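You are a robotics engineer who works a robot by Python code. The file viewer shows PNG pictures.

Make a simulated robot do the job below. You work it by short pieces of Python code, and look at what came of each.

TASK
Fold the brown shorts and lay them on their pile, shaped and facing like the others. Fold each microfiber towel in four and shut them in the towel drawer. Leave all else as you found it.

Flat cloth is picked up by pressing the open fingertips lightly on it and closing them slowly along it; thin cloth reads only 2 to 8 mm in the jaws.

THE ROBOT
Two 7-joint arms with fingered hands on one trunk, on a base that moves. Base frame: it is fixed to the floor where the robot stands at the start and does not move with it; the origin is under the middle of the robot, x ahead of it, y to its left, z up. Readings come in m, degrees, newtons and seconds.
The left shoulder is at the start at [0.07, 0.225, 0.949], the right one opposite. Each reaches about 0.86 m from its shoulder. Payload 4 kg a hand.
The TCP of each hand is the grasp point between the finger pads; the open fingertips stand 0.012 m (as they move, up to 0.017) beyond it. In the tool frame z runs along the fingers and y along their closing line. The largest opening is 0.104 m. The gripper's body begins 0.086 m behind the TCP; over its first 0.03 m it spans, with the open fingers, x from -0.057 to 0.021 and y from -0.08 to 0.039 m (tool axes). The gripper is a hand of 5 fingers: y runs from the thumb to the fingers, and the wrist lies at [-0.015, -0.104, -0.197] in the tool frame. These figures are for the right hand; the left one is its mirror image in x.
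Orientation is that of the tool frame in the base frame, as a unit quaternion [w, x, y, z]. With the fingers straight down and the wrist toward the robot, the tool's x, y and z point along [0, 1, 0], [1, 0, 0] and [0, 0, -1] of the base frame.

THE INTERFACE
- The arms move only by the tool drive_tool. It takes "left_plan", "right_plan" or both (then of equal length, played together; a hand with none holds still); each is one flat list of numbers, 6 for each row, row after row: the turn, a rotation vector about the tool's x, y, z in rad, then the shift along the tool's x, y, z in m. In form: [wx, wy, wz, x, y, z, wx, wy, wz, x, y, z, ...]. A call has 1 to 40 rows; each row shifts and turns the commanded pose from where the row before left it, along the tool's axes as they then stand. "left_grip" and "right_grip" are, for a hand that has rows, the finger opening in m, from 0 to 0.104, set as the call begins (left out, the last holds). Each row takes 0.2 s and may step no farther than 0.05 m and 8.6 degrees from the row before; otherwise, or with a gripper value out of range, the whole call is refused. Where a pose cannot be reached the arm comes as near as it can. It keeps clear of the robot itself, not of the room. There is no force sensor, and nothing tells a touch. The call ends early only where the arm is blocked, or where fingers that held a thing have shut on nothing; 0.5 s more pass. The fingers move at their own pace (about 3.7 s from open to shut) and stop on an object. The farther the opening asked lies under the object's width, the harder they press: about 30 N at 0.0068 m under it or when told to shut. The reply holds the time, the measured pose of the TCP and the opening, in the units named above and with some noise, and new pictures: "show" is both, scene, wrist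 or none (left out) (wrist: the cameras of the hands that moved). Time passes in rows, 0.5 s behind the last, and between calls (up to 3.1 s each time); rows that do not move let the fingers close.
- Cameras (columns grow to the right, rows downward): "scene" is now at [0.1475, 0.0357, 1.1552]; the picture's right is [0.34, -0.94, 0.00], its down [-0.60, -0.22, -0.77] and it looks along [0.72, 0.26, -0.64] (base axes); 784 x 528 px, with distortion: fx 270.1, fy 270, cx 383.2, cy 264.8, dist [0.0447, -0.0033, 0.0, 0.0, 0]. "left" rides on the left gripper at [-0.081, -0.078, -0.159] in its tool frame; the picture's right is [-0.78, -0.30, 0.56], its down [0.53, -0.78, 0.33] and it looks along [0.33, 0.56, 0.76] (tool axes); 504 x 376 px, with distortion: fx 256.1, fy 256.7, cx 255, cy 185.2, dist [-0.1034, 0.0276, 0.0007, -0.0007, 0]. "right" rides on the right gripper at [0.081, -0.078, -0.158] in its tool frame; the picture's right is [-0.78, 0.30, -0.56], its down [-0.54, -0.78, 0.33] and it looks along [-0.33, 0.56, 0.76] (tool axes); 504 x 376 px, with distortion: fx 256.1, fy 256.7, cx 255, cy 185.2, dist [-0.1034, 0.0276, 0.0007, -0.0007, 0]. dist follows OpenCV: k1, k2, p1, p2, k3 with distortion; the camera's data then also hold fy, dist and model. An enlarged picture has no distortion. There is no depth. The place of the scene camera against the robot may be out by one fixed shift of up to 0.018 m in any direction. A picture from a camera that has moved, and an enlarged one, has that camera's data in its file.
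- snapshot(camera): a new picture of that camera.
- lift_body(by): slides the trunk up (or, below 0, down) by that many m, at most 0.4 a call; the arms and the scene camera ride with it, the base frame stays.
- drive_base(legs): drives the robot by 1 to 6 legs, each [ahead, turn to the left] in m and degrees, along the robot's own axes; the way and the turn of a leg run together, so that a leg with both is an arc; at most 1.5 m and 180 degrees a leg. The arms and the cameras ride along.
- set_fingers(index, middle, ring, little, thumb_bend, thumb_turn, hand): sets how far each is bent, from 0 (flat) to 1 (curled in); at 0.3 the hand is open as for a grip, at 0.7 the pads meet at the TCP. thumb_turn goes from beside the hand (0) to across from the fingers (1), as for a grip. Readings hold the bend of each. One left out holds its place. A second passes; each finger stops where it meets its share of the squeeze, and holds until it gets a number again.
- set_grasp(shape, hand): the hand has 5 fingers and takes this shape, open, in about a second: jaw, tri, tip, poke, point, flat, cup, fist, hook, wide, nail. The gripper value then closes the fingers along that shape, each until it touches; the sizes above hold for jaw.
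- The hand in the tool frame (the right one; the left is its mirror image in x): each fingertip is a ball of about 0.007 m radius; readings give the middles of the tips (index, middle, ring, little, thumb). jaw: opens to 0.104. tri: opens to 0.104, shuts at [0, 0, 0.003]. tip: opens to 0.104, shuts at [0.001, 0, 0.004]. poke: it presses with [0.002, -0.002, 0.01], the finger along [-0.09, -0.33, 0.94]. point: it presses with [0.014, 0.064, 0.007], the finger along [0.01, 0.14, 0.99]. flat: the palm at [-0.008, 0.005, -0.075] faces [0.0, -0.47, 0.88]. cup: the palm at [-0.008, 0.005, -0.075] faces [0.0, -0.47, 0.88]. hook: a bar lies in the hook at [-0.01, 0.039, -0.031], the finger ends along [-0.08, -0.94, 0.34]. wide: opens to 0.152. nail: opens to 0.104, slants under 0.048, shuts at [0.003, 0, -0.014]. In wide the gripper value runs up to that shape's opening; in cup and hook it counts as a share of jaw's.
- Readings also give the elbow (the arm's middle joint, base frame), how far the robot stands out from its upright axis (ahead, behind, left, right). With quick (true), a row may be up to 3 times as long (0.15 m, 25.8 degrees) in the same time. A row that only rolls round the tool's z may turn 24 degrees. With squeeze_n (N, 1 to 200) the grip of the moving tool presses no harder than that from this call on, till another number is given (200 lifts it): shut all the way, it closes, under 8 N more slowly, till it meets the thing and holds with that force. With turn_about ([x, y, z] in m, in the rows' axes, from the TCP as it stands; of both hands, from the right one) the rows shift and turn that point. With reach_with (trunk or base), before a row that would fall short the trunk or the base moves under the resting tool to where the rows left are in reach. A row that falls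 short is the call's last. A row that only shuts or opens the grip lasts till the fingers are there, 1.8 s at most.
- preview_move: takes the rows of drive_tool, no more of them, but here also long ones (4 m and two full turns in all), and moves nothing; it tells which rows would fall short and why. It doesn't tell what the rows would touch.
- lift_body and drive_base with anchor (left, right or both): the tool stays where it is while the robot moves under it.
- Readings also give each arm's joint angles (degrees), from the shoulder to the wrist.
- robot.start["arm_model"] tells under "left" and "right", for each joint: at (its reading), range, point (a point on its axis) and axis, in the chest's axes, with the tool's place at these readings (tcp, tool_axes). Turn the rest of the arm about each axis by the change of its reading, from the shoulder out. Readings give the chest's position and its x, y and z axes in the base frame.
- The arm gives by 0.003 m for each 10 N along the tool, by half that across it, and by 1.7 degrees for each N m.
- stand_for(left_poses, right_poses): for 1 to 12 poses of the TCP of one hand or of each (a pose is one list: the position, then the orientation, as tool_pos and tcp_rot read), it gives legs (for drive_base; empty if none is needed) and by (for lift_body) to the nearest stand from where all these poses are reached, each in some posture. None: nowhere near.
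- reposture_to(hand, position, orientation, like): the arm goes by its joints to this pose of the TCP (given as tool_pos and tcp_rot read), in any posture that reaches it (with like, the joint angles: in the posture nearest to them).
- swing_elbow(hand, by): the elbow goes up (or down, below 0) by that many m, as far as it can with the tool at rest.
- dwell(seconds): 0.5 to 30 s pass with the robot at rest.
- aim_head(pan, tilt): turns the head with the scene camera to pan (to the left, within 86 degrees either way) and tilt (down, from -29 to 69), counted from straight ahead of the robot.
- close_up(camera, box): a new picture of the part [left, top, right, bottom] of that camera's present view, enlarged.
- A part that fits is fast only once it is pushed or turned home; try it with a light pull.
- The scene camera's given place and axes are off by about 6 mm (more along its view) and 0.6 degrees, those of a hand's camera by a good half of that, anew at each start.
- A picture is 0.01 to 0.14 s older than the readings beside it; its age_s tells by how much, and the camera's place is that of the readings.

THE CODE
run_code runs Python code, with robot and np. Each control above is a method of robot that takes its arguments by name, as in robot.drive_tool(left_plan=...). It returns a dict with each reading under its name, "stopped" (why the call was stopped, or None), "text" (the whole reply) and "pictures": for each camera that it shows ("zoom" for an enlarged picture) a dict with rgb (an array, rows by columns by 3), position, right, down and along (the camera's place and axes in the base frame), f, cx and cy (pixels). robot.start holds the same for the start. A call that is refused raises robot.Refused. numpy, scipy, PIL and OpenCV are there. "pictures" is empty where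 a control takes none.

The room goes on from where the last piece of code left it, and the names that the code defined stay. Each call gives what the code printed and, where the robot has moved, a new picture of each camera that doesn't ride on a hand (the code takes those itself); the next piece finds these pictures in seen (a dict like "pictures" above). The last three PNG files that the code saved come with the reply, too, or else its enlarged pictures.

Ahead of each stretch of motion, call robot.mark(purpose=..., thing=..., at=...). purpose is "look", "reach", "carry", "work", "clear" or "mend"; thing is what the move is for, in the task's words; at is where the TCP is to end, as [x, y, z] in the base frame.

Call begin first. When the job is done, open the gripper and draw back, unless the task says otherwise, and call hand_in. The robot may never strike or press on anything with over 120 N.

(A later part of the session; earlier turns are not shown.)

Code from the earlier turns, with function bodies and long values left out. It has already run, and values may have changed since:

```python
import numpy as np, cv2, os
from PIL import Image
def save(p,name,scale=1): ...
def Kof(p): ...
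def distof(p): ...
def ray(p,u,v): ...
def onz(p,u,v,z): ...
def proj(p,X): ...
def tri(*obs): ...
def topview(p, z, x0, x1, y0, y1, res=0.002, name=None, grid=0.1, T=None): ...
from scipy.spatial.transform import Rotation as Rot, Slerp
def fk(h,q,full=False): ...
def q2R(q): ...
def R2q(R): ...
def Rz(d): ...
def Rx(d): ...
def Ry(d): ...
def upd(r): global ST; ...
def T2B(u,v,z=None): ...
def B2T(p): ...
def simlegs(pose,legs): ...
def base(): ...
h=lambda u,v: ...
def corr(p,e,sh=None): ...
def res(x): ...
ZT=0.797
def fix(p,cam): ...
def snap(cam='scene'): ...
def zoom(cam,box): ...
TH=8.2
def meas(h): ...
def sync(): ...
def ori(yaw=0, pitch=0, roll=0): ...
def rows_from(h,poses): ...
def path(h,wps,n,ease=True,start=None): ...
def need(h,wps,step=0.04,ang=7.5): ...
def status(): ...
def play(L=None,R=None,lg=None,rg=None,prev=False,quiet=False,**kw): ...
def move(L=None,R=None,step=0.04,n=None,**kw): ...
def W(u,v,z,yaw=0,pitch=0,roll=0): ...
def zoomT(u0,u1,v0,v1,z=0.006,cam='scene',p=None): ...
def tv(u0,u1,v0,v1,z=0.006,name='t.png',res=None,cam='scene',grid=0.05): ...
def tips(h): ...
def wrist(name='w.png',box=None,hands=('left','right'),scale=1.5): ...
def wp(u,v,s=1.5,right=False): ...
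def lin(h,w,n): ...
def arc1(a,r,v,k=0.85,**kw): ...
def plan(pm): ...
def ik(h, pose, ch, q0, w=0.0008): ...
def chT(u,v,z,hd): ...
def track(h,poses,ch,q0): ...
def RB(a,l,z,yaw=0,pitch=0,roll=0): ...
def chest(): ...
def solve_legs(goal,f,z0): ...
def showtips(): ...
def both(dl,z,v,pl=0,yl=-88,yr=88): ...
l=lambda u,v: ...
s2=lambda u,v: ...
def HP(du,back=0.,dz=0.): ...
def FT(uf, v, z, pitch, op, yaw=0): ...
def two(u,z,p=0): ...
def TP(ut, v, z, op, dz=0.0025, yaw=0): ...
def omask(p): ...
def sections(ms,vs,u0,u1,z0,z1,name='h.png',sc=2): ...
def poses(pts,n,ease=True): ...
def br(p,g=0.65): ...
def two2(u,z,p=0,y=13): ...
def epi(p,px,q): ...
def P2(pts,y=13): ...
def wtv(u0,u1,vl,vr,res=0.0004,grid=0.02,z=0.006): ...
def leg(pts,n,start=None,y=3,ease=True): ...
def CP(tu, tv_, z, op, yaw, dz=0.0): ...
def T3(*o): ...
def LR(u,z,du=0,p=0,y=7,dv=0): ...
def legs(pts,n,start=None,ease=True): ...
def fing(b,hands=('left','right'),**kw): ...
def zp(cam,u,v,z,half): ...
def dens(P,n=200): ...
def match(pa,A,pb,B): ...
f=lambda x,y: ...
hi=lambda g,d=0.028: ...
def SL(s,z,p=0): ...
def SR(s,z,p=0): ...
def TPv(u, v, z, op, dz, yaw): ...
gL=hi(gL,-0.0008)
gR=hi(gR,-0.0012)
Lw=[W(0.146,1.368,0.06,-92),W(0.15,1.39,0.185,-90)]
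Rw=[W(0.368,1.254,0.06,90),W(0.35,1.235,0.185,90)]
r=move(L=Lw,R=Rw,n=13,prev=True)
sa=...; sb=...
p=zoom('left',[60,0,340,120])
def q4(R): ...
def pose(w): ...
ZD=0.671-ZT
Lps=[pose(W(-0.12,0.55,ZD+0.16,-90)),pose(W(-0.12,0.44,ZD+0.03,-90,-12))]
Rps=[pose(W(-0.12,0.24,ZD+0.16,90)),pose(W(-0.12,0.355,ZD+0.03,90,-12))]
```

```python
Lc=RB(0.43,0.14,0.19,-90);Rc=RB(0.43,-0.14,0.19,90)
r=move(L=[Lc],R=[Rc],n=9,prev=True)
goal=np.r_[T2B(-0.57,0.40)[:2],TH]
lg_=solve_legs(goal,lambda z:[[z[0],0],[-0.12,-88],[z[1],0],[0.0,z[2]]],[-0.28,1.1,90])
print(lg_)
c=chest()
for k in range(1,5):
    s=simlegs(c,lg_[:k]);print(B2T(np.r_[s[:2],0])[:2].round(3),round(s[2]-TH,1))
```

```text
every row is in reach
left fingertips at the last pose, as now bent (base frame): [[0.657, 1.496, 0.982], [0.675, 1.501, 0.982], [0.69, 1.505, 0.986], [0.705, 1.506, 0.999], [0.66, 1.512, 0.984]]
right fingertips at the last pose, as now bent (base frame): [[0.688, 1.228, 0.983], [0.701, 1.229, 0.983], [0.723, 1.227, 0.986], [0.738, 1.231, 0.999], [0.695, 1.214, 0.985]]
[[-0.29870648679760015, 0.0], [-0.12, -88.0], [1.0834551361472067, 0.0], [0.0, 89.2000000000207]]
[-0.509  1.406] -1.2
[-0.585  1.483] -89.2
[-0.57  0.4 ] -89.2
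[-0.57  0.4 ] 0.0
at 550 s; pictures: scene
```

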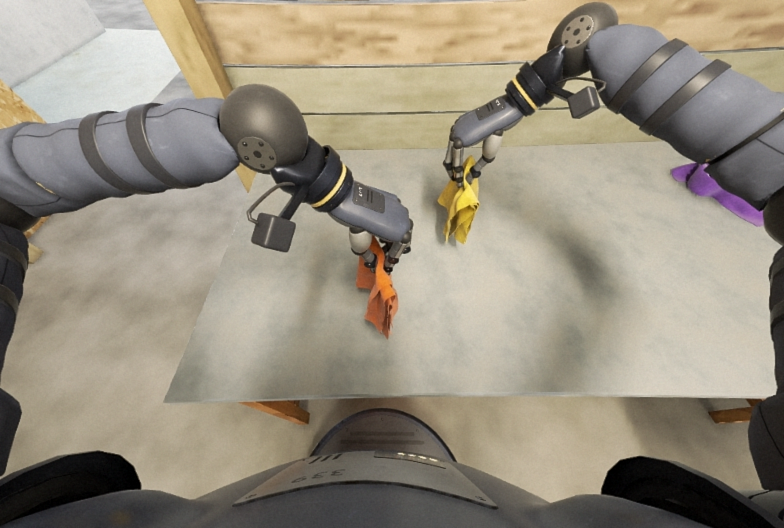

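```python
Lc=RB(0.45,0.14,0.19,-90);Rc=RB(0.45,-0.14,0.19,90)
robot.mark(purpose='carry',thing='microfiber towels',at=[float(x) for x in T2B(-0.12,0.40,0.70)])
move(L=[Lc],R=[Rc],n=9,quiet=True)
goal=np.r_[T2B(-0.585,0.40)[:2],TH]
lg_=solve_legs(goal,lambda z:[[z[0],0],[-0.12,-88],[z[1],0],[0.0,z[2]]],[-0.28,1.1,90])
r=upd(robot.drive_base(legs=lg_));sync();status();print(r['stopped'])
wrist('w.png')
```

```text
left T [-0.1106  0.5467  0.9865] err [0. 0. 0.] ang 0.0 open 0.0 bend [0.67, 0.71, 0.72, 0.72, 0.69, 1.0] q [81.5, 54.1, -72.0, 110.3, 110.5, -71.5, -36.1] elb [-0.2976  0.8828  1.119 ]
right T [-0.1016  0.2657  0.987 ] err [0. 0. 0.] ang 0.0 open 0.0 bend [0.7, 0.7, 0.71, 0.72, 0.67, 1.0] q [86.2, 55.7, -77.8, 110.9, 112.7, -68.8, -37.1] elb [-0.2652 -0.0847  1.134 ]
t 567.9 stopped None base [-0.5562  0.3907  1.1434] hdg 2.2
None
at 569 s; pictures: scene, w.png
```

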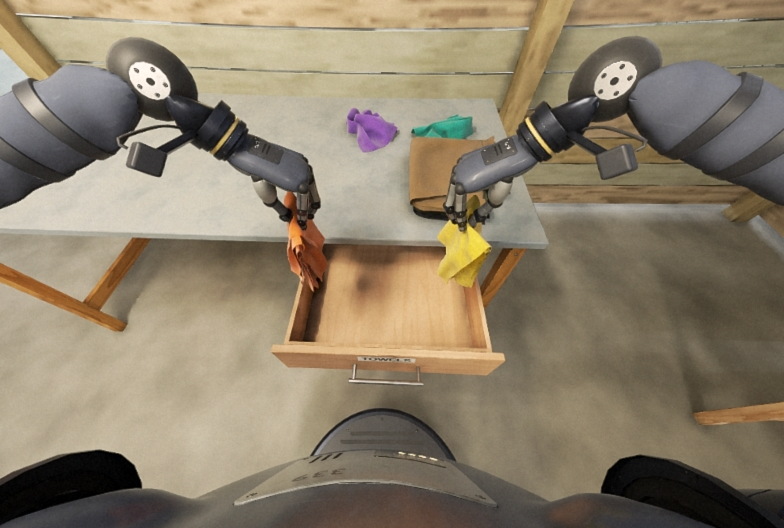

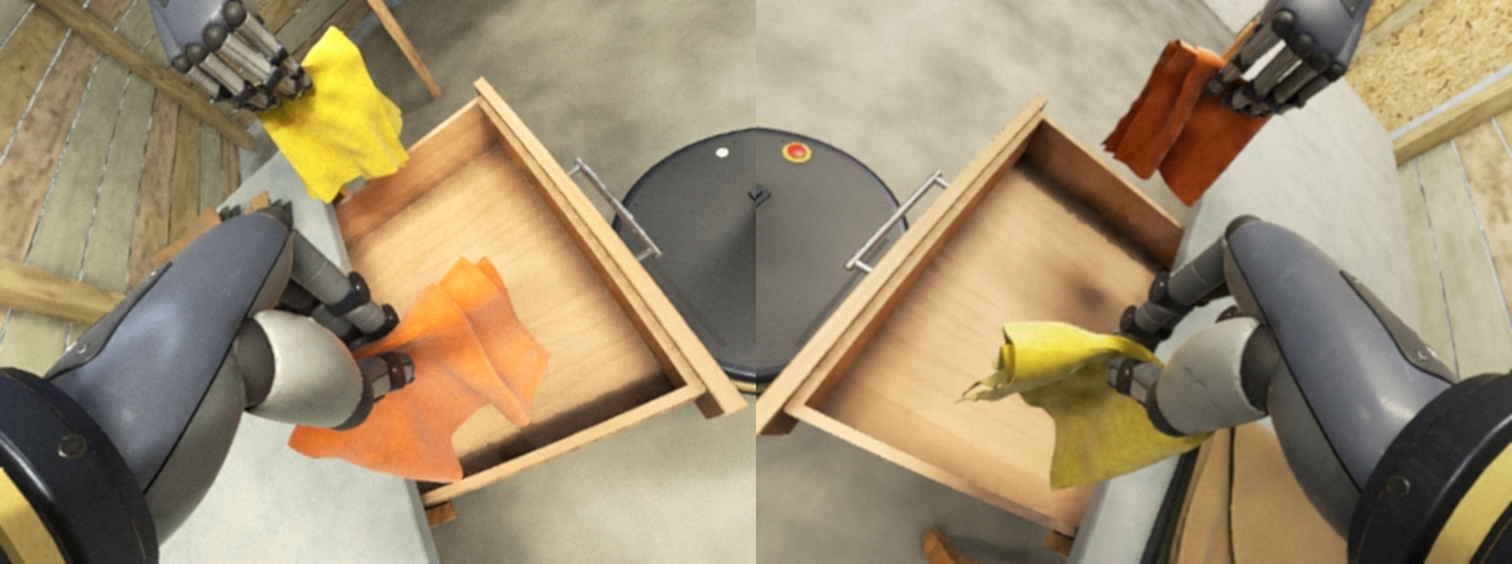

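```python
tv(-0.34,0.08,0.1,0.68,z=0.762-ZT,grid=0.02)
tv(-0.34,0.08,0.1,0.68,z=0.671-ZT,grid=0.02,name='s.png')
lb=zp('left',-0.10,0.265,0.11,50);ra=zp('right',-0.11,0.547,0.11,50)
Image.fromarray(np.hstack([lb['rgb'],ra['rgb']])).resize((1512,564),Image.LANCZOS).save('w.png')
```

```text
at 570 s; pictures: t.png, s.png, w.png
```

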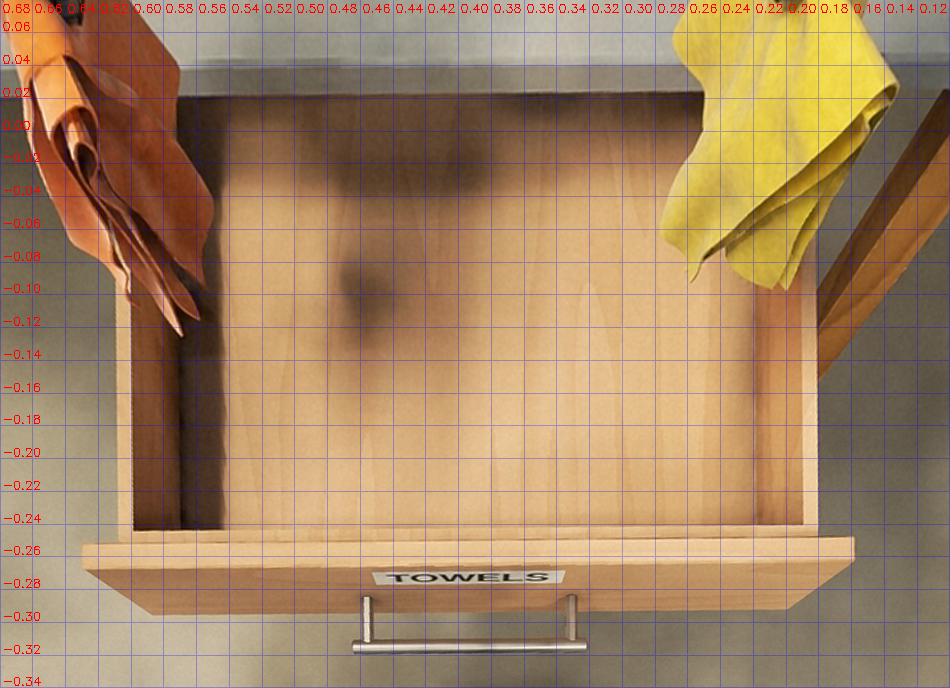

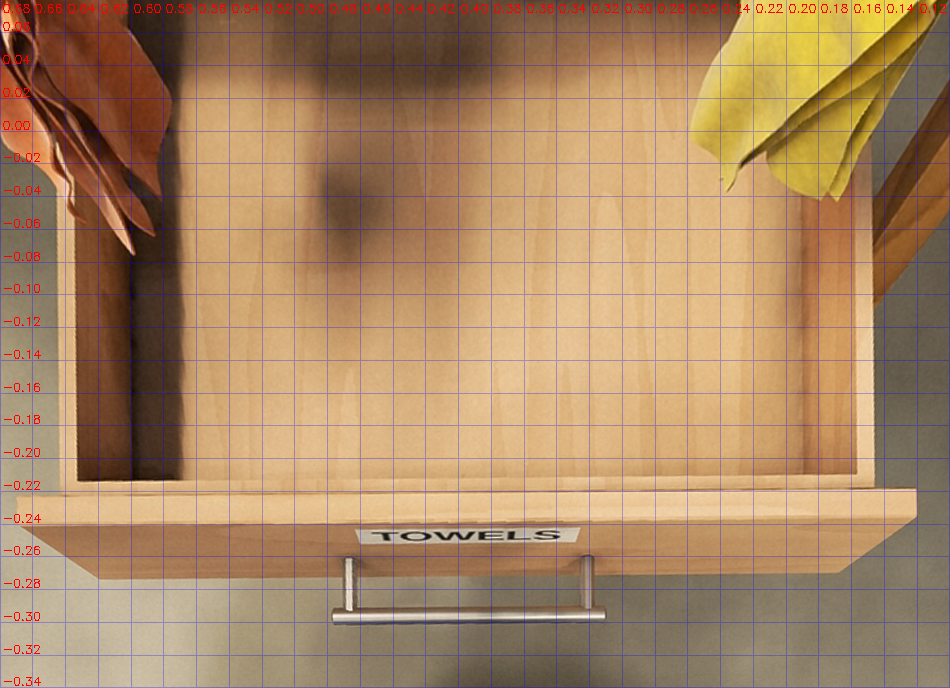

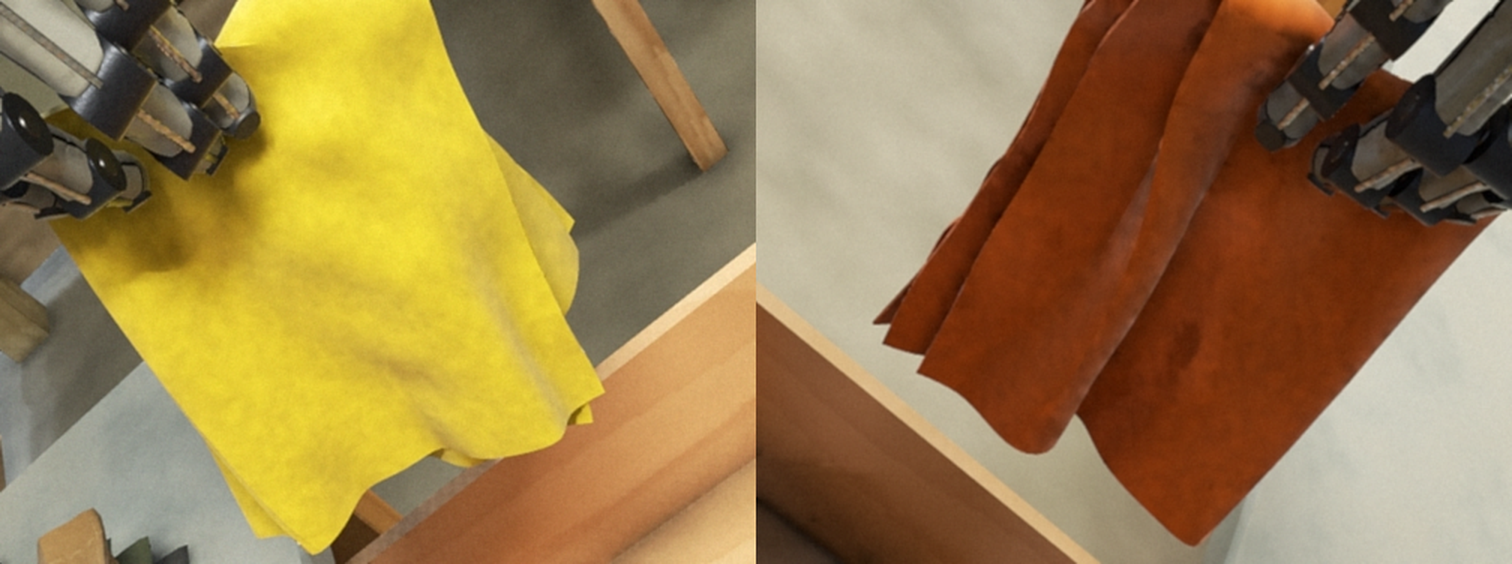

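```python
sa=zoom('scene',[275,215,345,300]);sb=zoom('scene',[430,210,500,295])
Image.fromarray(np.hstack([sa['rgb'],sb['rgb']])).save('s.png')
la=zp('left',-0.11,0.547,0.10,80);rb=zp('right',-0.10,0.265,0.10,80)
Image.fromarray(np.hstack([la['rgb'],rb['rgb']])).resize((1512,564),Image.LANCZOS).save('t.png')
```

```text
at 570 s; pictures: s.png, t.png
```

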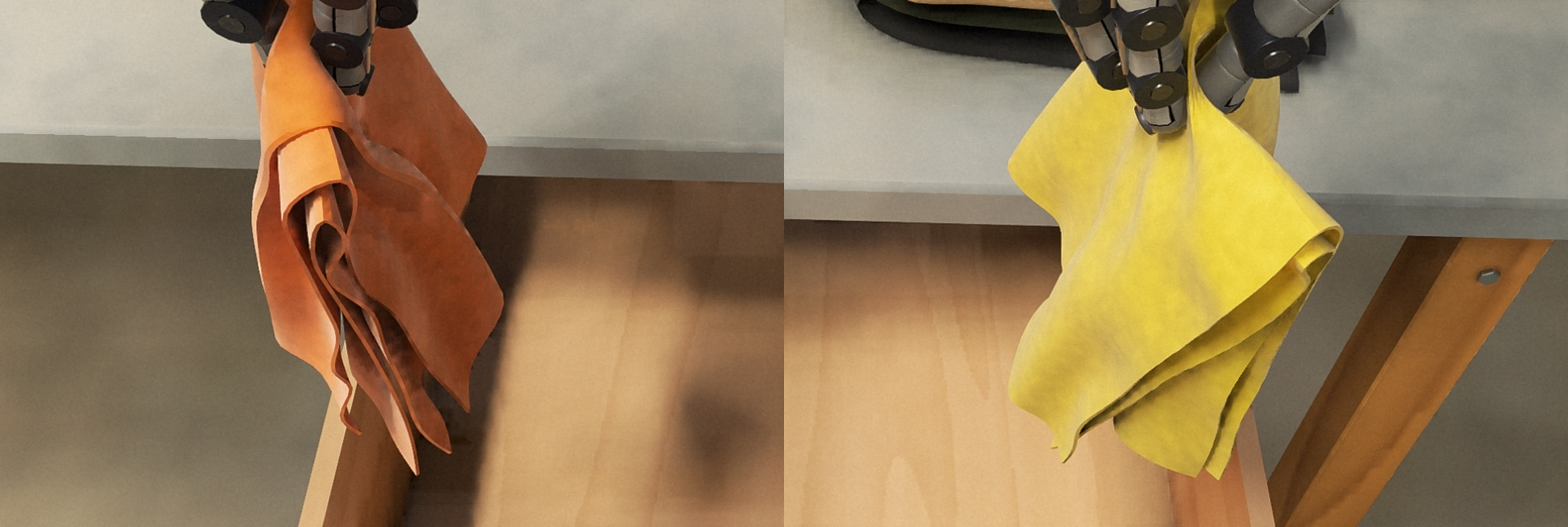

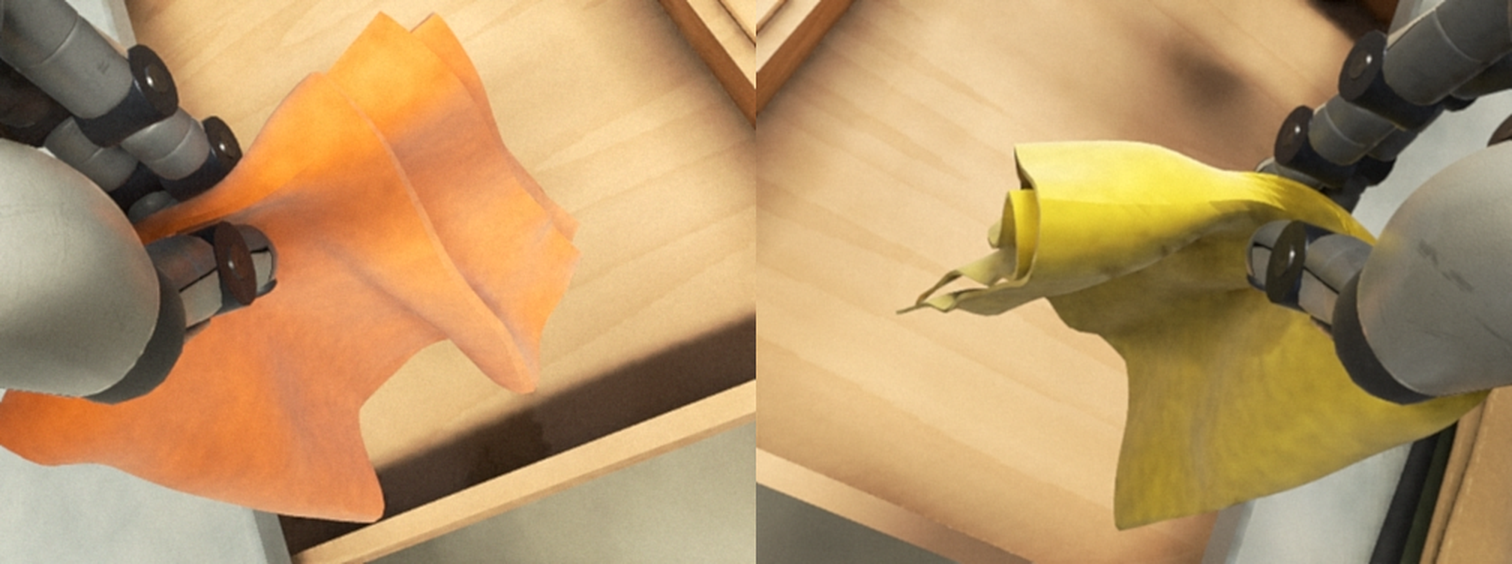

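```python
g=lambda x,y:(x/1.5,y/1.5)
print('orange near inner L',T3((sa,417,474),(ra,*f(873,323))))
print('orange near inner R',T3((sa,449,452),(ra,*f(883,343))))
print('orange near outer R',T3((sa,469,411),(ra,*f(917,372))))
print('orange far R',T3((sa,486,148),(ra,*f(1197,546))))
print('orange near outer L',T3((sa,359,433),(la,*g(580,252))))
print('orange top near',T3((sa,351,190),(la,*g(382,12))))
print('yellow near finger side',T3((sb,1065-784,462),(lb,*g(592,422))))
print('yellow far finger side',T3((sb,1009-784,168),(lb,*g(317,553))))
print('yellow near thumb side',T3((sb,1217-784,479),(rb,*f(896,312))))
print('yellow top near',T3((sb,1340-784,230),(rb,*f(1015,146))))
```

```text
orange near inner L (array([-0.1637,  0.5457,  0.0368]), array([0.0008, 0.0008]))
orange near inner R (array([-0.158 ,  0.5351,  0.0422]), array([0.0009, 0.0009]))
orange near outer R (array([-0.1445,  0.5301,  0.0465]), array([0.0009, 0.0009]))
orange far R (array([-0.0349,  0.5421,  0.055 ]), array([0.0036, 0.0036]))
orange near outer L (array([-0.1635,  0.5589,  0.0607]), array([0.0001, 0.0001]))
orange top near (array([-0.1669,  0.5277,  0.1908]), array([0.0014, 0.0014]))
yellow near finger side (array([-0.1233,  0.2691,  0.0205]), array([0.0025, 0.0025]))
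yellow far finger side (array([-0.0307,  0.2899,  0.0667]), array([0.0021, 0.0021]))
yellow near thumb side (array([-0.1514,  0.2305,  0.055 ]), array([0.0003, 0.0003]))
yellow top near (array([-0.1645,  0.2403,  0.1987]), array([0.0005, 0.0005]))
at 570 s; pictures: none, as the robot has not moved
```

```python
uD=-0.112
La=path('left',[W(uD,0.558,ZD+0.24,-90),W(uD,0.562,ZD+0.165,-90)],7)
Lb=path('left',[W(uD,0.552,ZD+0.146,-90),W(uD,0.520,ZD+0.119,-90,-2),W(uD,0.48,ZD+0.078,-90,-7),W(uD,0.440,ZD+0.038,-90,-12)],16,start=La[-1])
r=play(La+Lb,prev=True)
if 'every row is in reach' in r['text']:
    robot.mark(purpose='carry',thing='orange microfiber towel',at=[float(x) for x in Lb[-1][0]])
    play(La+Lb)
    tv(-0.26,0.04,0.34,0.64,z=ZD+0.005,grid=0.02)
    wrist('w.png')
```

```text
every row is in reach
left fingertips at the last pose, as now bent (base frame): [[0.481, 0.37, 0.703], [0.498, 0.374, 0.704], [0.514, 0.378, 0.708], [0.529, 0.377, 0.721], [0.483, 0.383, 0.708]]
left T [-0.1118  0.4398  0.7087] err [ 0.0002 -0.0002 -0.0003] ang 0.2 open 0.0 bend [0.67, 0.71, 0.72, 0.72, 0.69, 1.0] q [61.6, 28.3, -91.1, 92.9, 76.3, -54.9, -29.7] elb [-0.2363  0.7679  1.    ]
right T [-0.1014  0.2659  0.9868] err [ 0.0002  0.0002 -0.0002] ang 0.1 open 0.0 bend [0.7, 0.7, 0.71, 0.72, 0.67, 1.0] q [86.2, 55.7, -77.8, 110.9, 112.7, -68.8, -37.1] elb [-0.2652 -0.0847  1.134 ]
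t 574.7 stopped None base [-0.5559  0.3909  1.1433] hdg 2.2
at 575 s; pictures: scene, t.png, w.png
```

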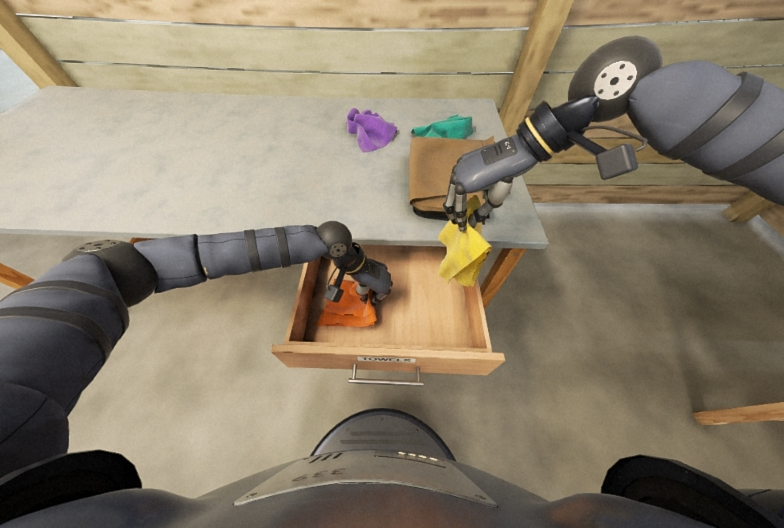

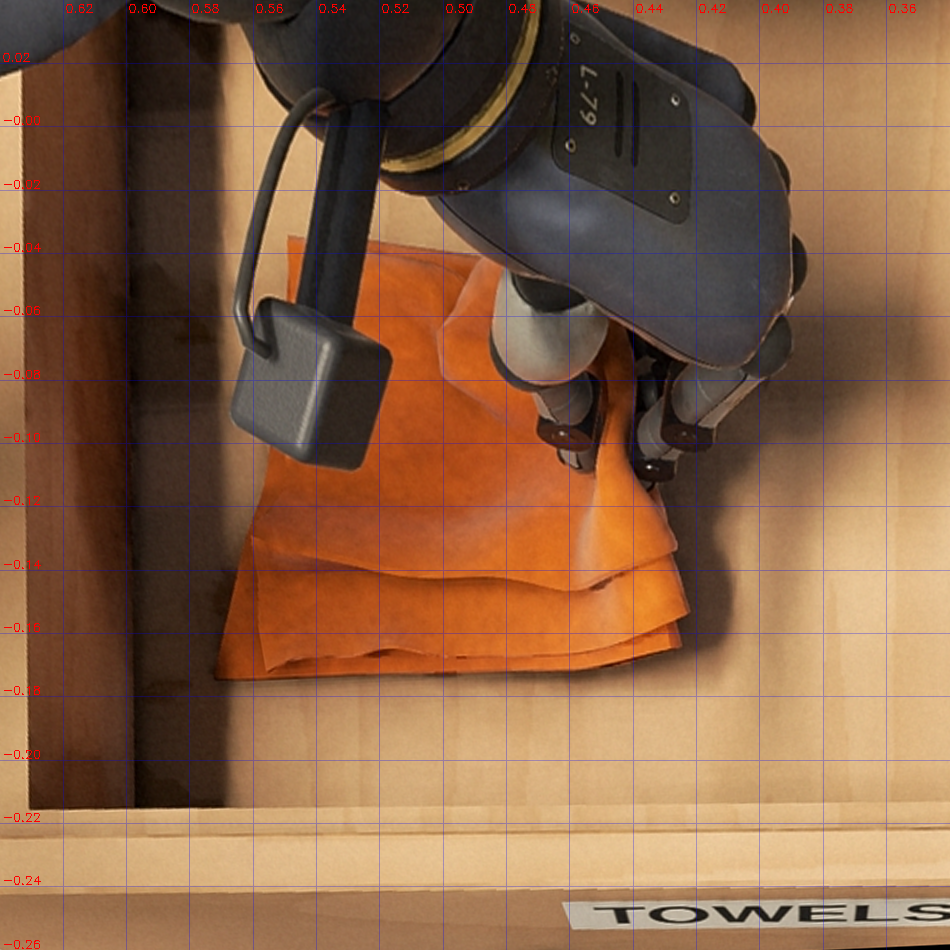

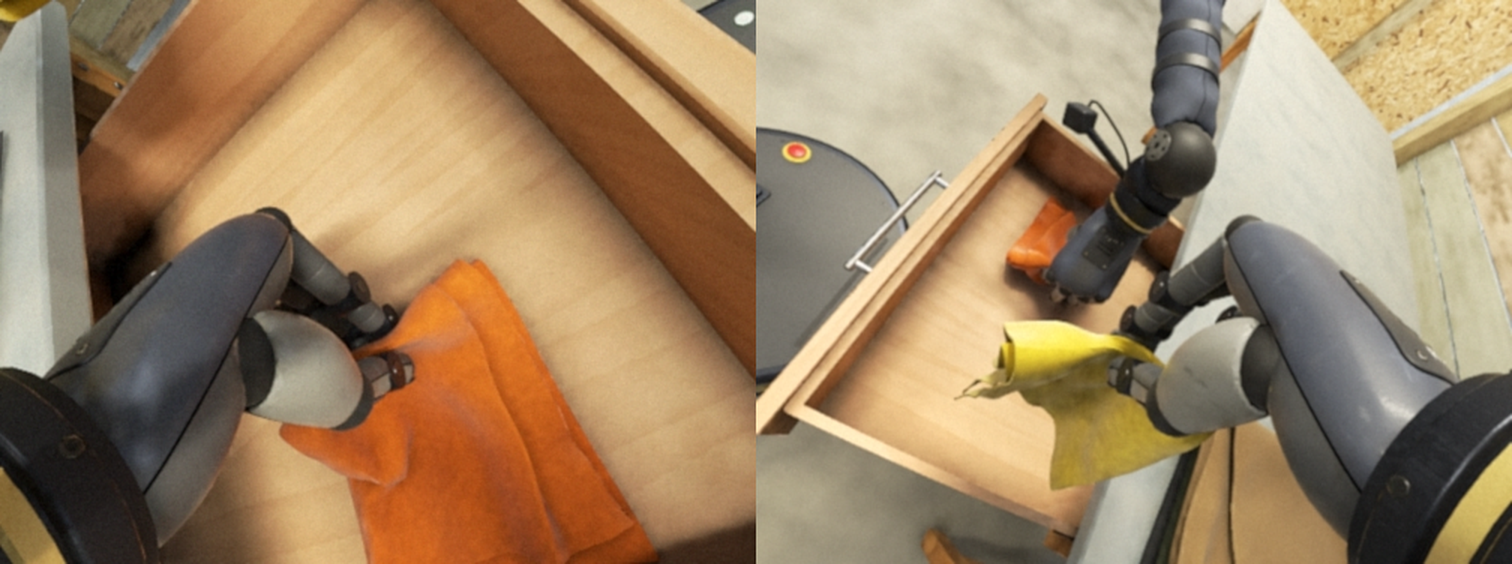

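```python
L0=lin('left',W(uD,0.430,ZD+0.035,-90,-22),3)
play(L0,quiet=True)
L1=lin('left',W(uD,0.414,ZD+0.040,-90,-20),5)
L2=path('left',[W(uD,0.405,ZD+0.085,-90,-14),W(uD-0.01,0.47,ZD+0.20,-85,-4),W(-0.14,0.60,ZD+0.28,-65,0)],12,start=L1[-1])
r=play(L1+L2,prev=True)
if 'every row is in reach' in r['text']:
    robot.mark(purpose='clear',thing='orange microfiber towel',at=[float(x) for x in L2[-1][0]])
    play(L1+L2,lg=0.05)
    tv(-0.26,0.04,0.34,0.64,z=ZD+0.005,grid=0.02)
    wrist('w.png')
```

```text
every row is in reach
left fingertips at the last pose, as now bent (base frame): [[0.433, 0.521, 0.946], [0.447, 0.533, 0.946], [0.459, 0.544, 0.95], [0.472, 0.551, 0.963], [0.429, 0.535, 0.948]]
left T [-0.1399  0.6     0.9507] err [ 0.0001 -0.     -0.0003] ang 0.4 open 0.0493 bend [0.51, 0.51, 0.51, 0.51, 0.52, 1.0] q [72.7, 70.3, -69.5, 124.4, 97.5, -60.7, -16.6] elb [-0.3821  0.9273  1.112 ]
right T [-0.1013  0.2659  0.9867] err [ 0.0003  0.0002 -0.0003] ang 0.1 open 0.0 bend [0.7, 0.7, 0.71, 0.72, 0.67, 1.0] q [86.1, 55.7, -77.8, 111.0, 112.6, -68.7, -37.1] elb [-0.2652 -0.0847  1.135 ]
t 580.3 stopped None base [-0.5558  0.391   1.1441] hdg 2.2
at 581 s; pictures: scene, t.png, w.png
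```

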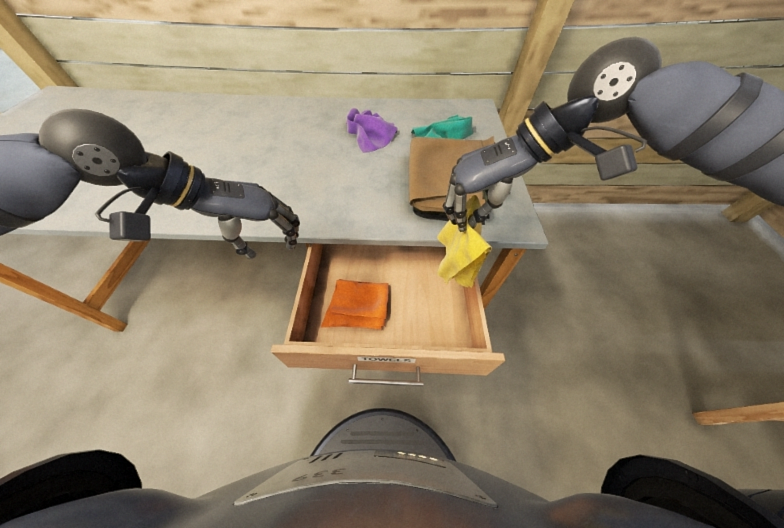

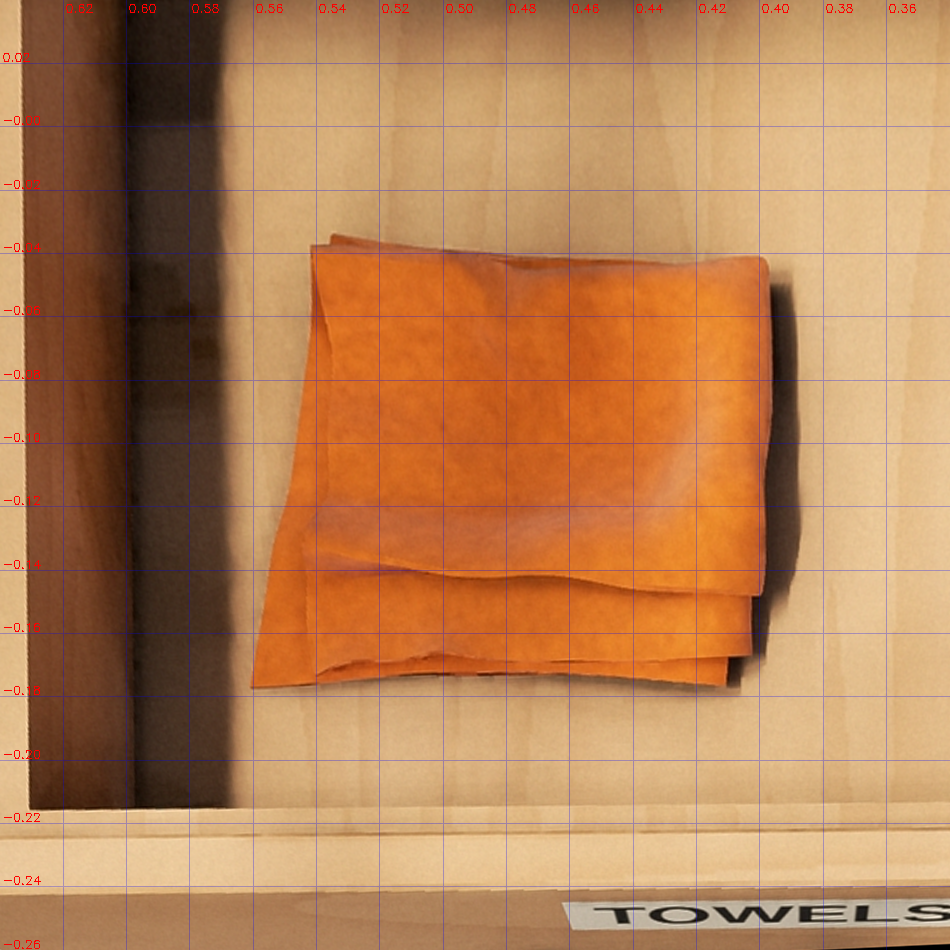

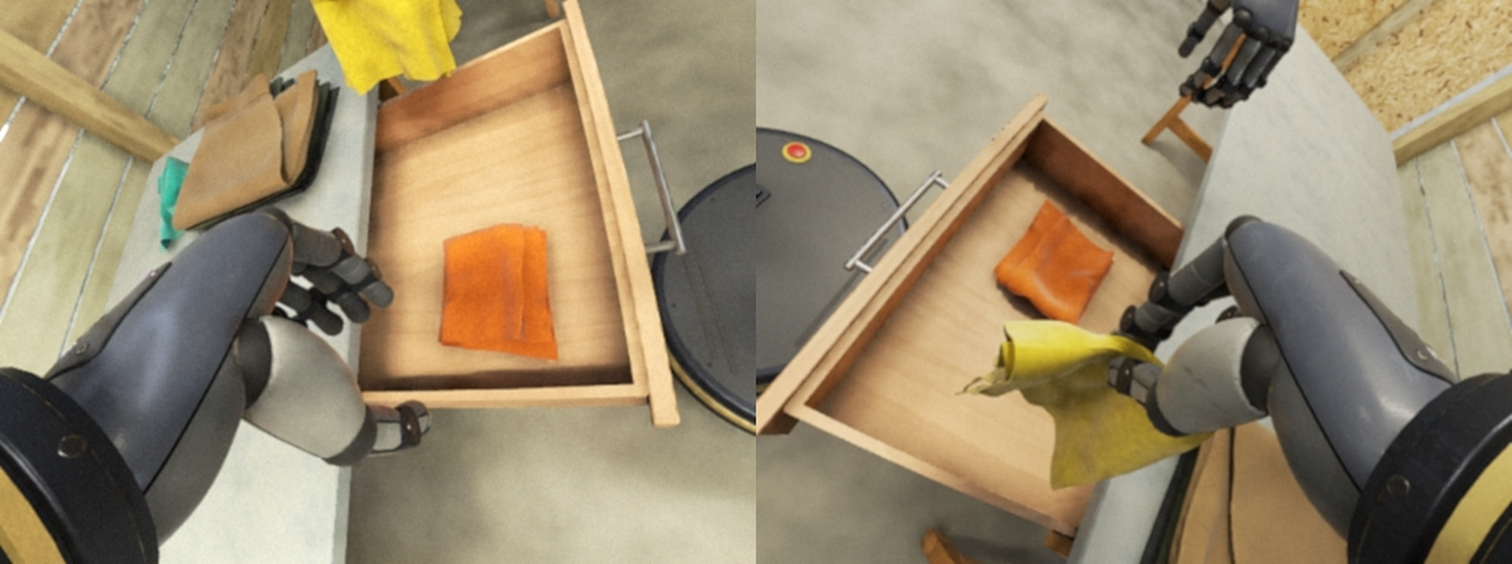

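```python
uY=-0.112
Ra=path('right',[W(uY,0.243,ZD+0.245,90),W(uY,0.234,ZD+0.178,90)],7)
Rb=path('right',[W(uY,0.243,ZD+0.153,90),W(uY,0.274,ZD+0.121,90,-2),W(uY,0.312,ZD+0.080,90,-9),W(uY,0.353,ZD+0.037,90,-21)],17,start=Ra[-1])
r=play(R=Ra+Rb,prev=True)
if 'every row is in reach' in r['text']:
    robot.mark(purpose='carry',thing='yellow microfiber towel',at=[float(x) for x in Rb[-1][0]])
    play(R=Ra+Rb)
    tv(-0.26,0.04,0.16,0.46,z=ZD+0.005,grid=0.02)
    wrist('w.png')
```

```text
every row is in reach
right fingertips at the last pose, as now bent (base frame): [[0.491, 0.289, 0.703], [0.503, 0.292, 0.702], [0.526, 0.292, 0.707], [0.539, 0.3, 0.719], [0.498, 0.279, 0.709]]
left T [-0.14    0.6002  0.9507] err [ 0.      0.0002 -0.0003] ang 0.3 open 0.0493 bend [0.51, 0.51, 0.51, 0.51, 0.52, 1.0] q [72.8, 70.2, -69.4, 124.3, 97.6, -60.9, -16.5] elb [-0.3811  0.9271  1.112 ]
right T [-0.1127  0.3536  0.7079] err [-0.0007  0.0006 -0.0001] ang 0.3 open 0.0 bend [0.7, 0.7, 0.71, 0.72, 0.67, 1.0] q [67.6, 27.1, -98.7, 94.6, 72.8, -58.3, -17.3] elb [-0.1937  0.0474  1.025 ]
t 585.9 stopped None base [-0.556   0.3914  1.143 ] hdg 2.2
at 586 s; pictures: scene, t.png, w.png
```

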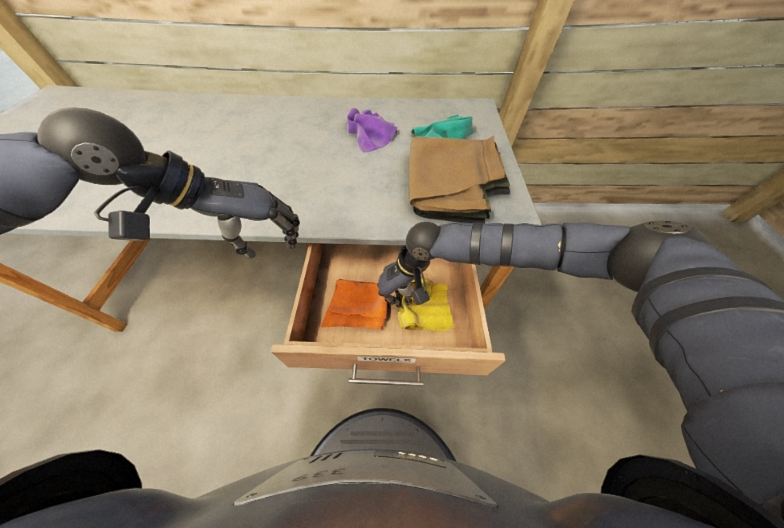

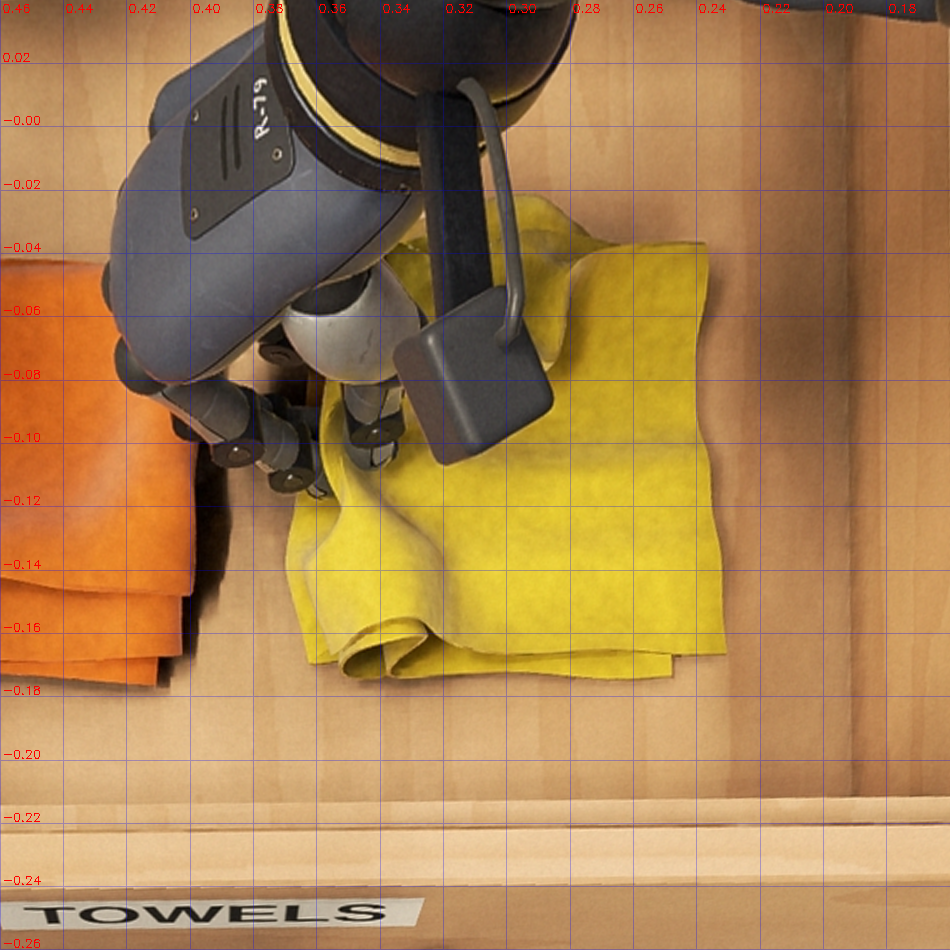

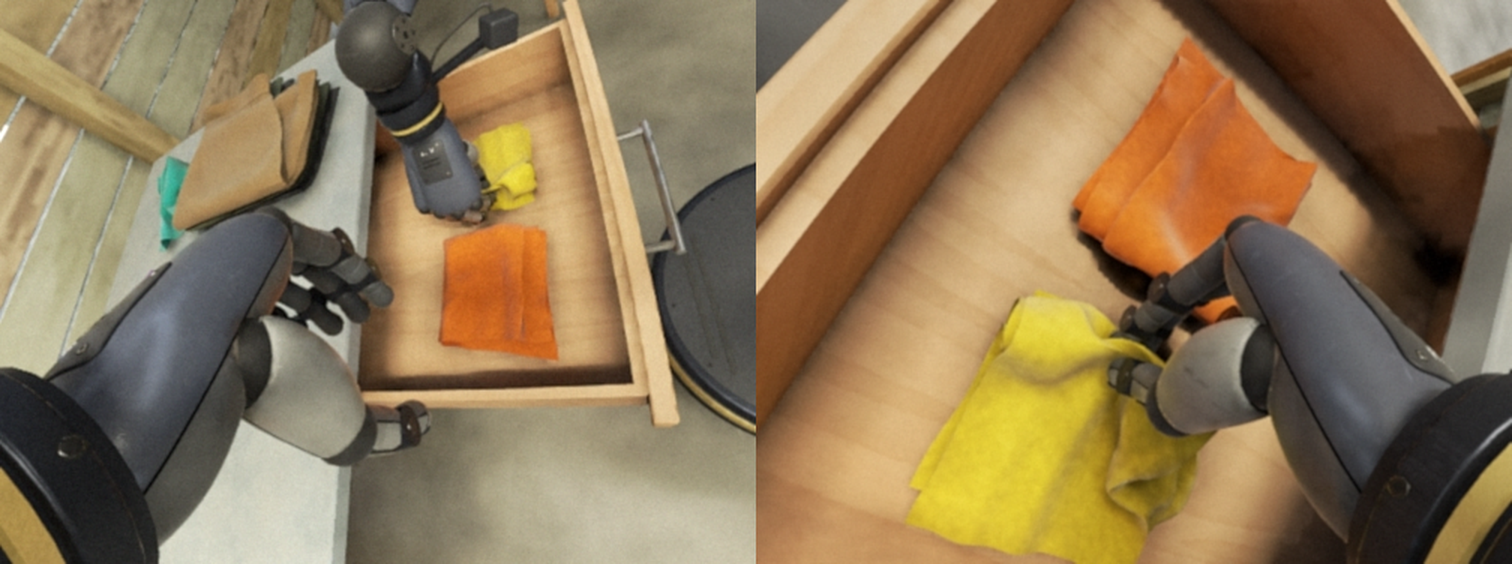

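```python
p=zoom('scene',[390,295,462,340]);Image.fromarray(p['rgb']).resize((1568,1056),Image.LANCZOS).save('s.png')
lb=zp('left',-0.13,0.32,ZD+0.01,35);rb=zp('right',-0.14,0.32,ZD+0.01,85)
Image.fromarray(np.hstack([lb['rgb'],rb['rgb']])).resize((1512,564),Image.LANCZOS).save('w.png')
```

```text
at 586 s; pictures: s.png, w.png
```

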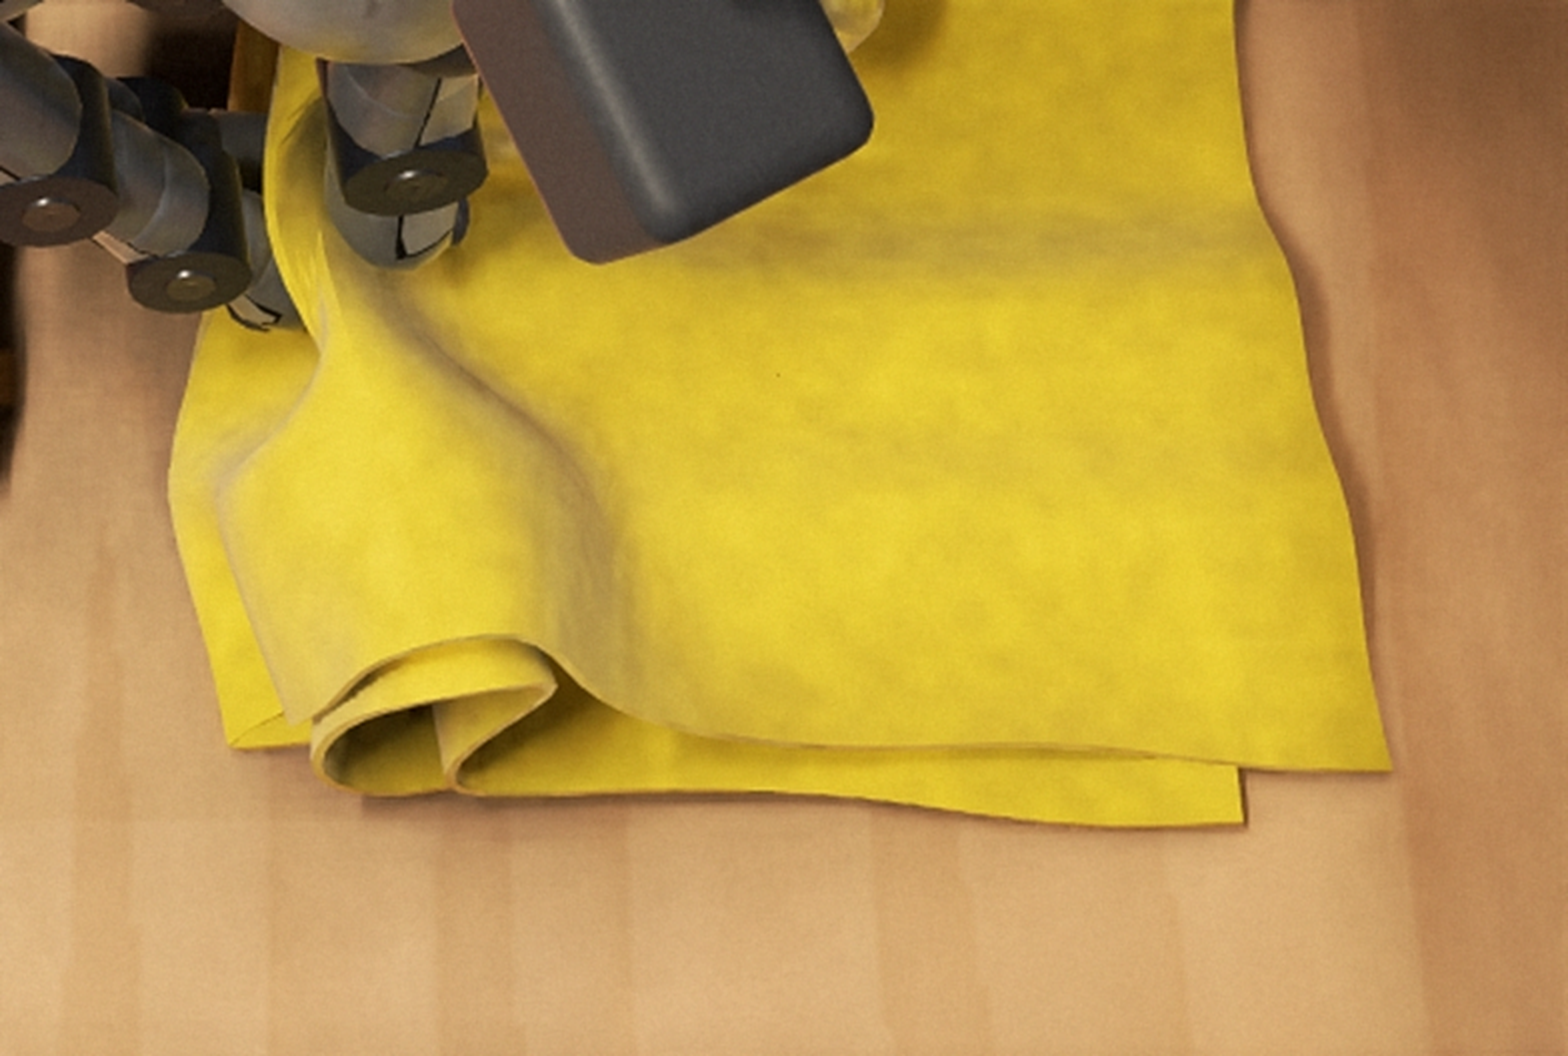

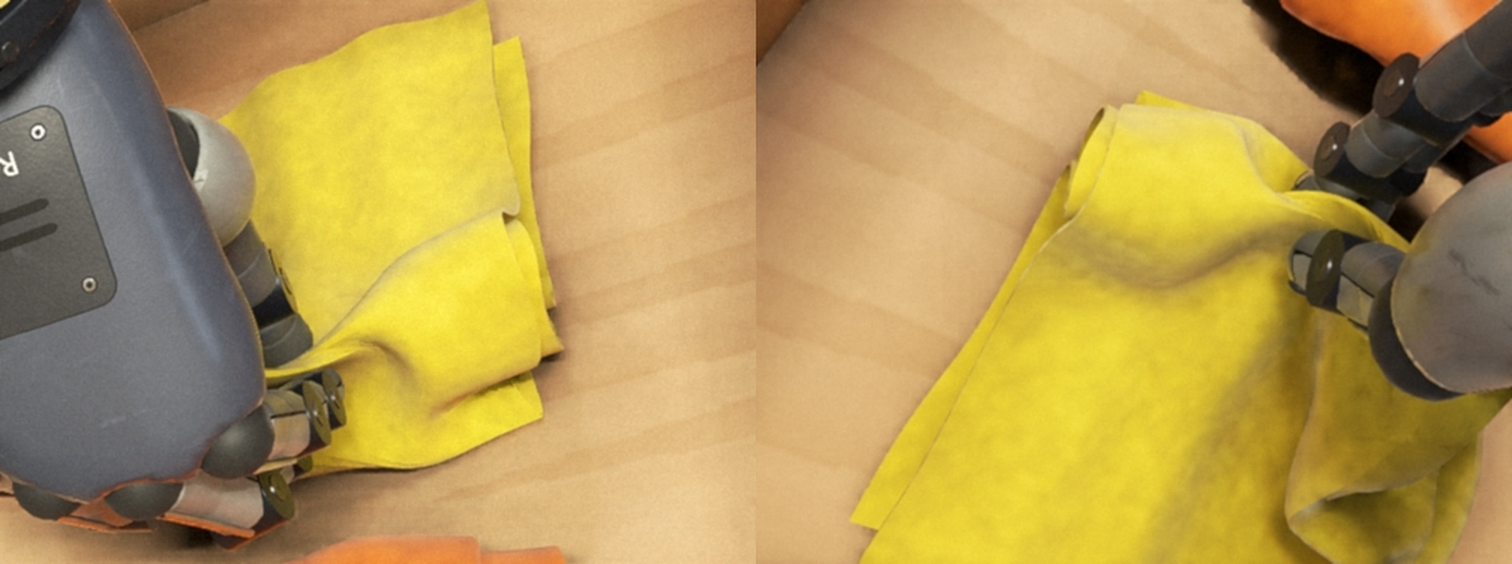

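```python
R0=lin('right',W(uY,0.369,ZD+0.036,90,-29),4)
r=play(R=R0,prev=True)
if 'every row is in reach' in r['text']:
    play(R=R0)
    tv(-0.26,0.04,0.16,0.46,z=ZD+0.005,grid=0.02)
    lb=zp('left',-0.13,0.32,ZD+0.01,35);rb=zp('right',-0.12,0.33,ZD+0.01,85)
    Image.fromarray(np.hstack([lb['rgb'],rb['rgb']])).resize((1512,564),Image.LANCZOS).save('w.png')
```

```text
every row is in reach
right fingertips at the last pose, as now bent (base frame): [[0.488, 0.305, 0.702], [0.501, 0.307, 0.7], [0.523, 0.308, 0.706], [0.537, 0.318, 0.717], [0.496, 0.294, 0.71]]
left T [-0.14    0.6003  0.9507] err [ 0.      0.0003 -0.0003] ang 0.3 open 0.0493 bend [0.51, 0.51, 0.51, 0.51, 0.52, 1.0] q [72.8, 70.2, -69.4, 124.3, 97.6, -60.9, -16.5] elb [-0.3811  0.9271  1.112 ]
right T [-0.1124  0.3688  0.7072] err [-0.0004 -0.0002  0.0002] ang 0.2 open 0.0 bend [0.7, 0.7, 0.71, 0.72, 0.67, 1.0] q [69.2, 19.5, -100.7, 90.2, 71.1, -65.5, -12.6] elb [-0.1786  0.0887  1.027 ]
t 587.3 stopped None base [-0.556   0.3915  1.143 ] hdg 2.2
at 587 s; pictures: scene, t.png, w.png
```

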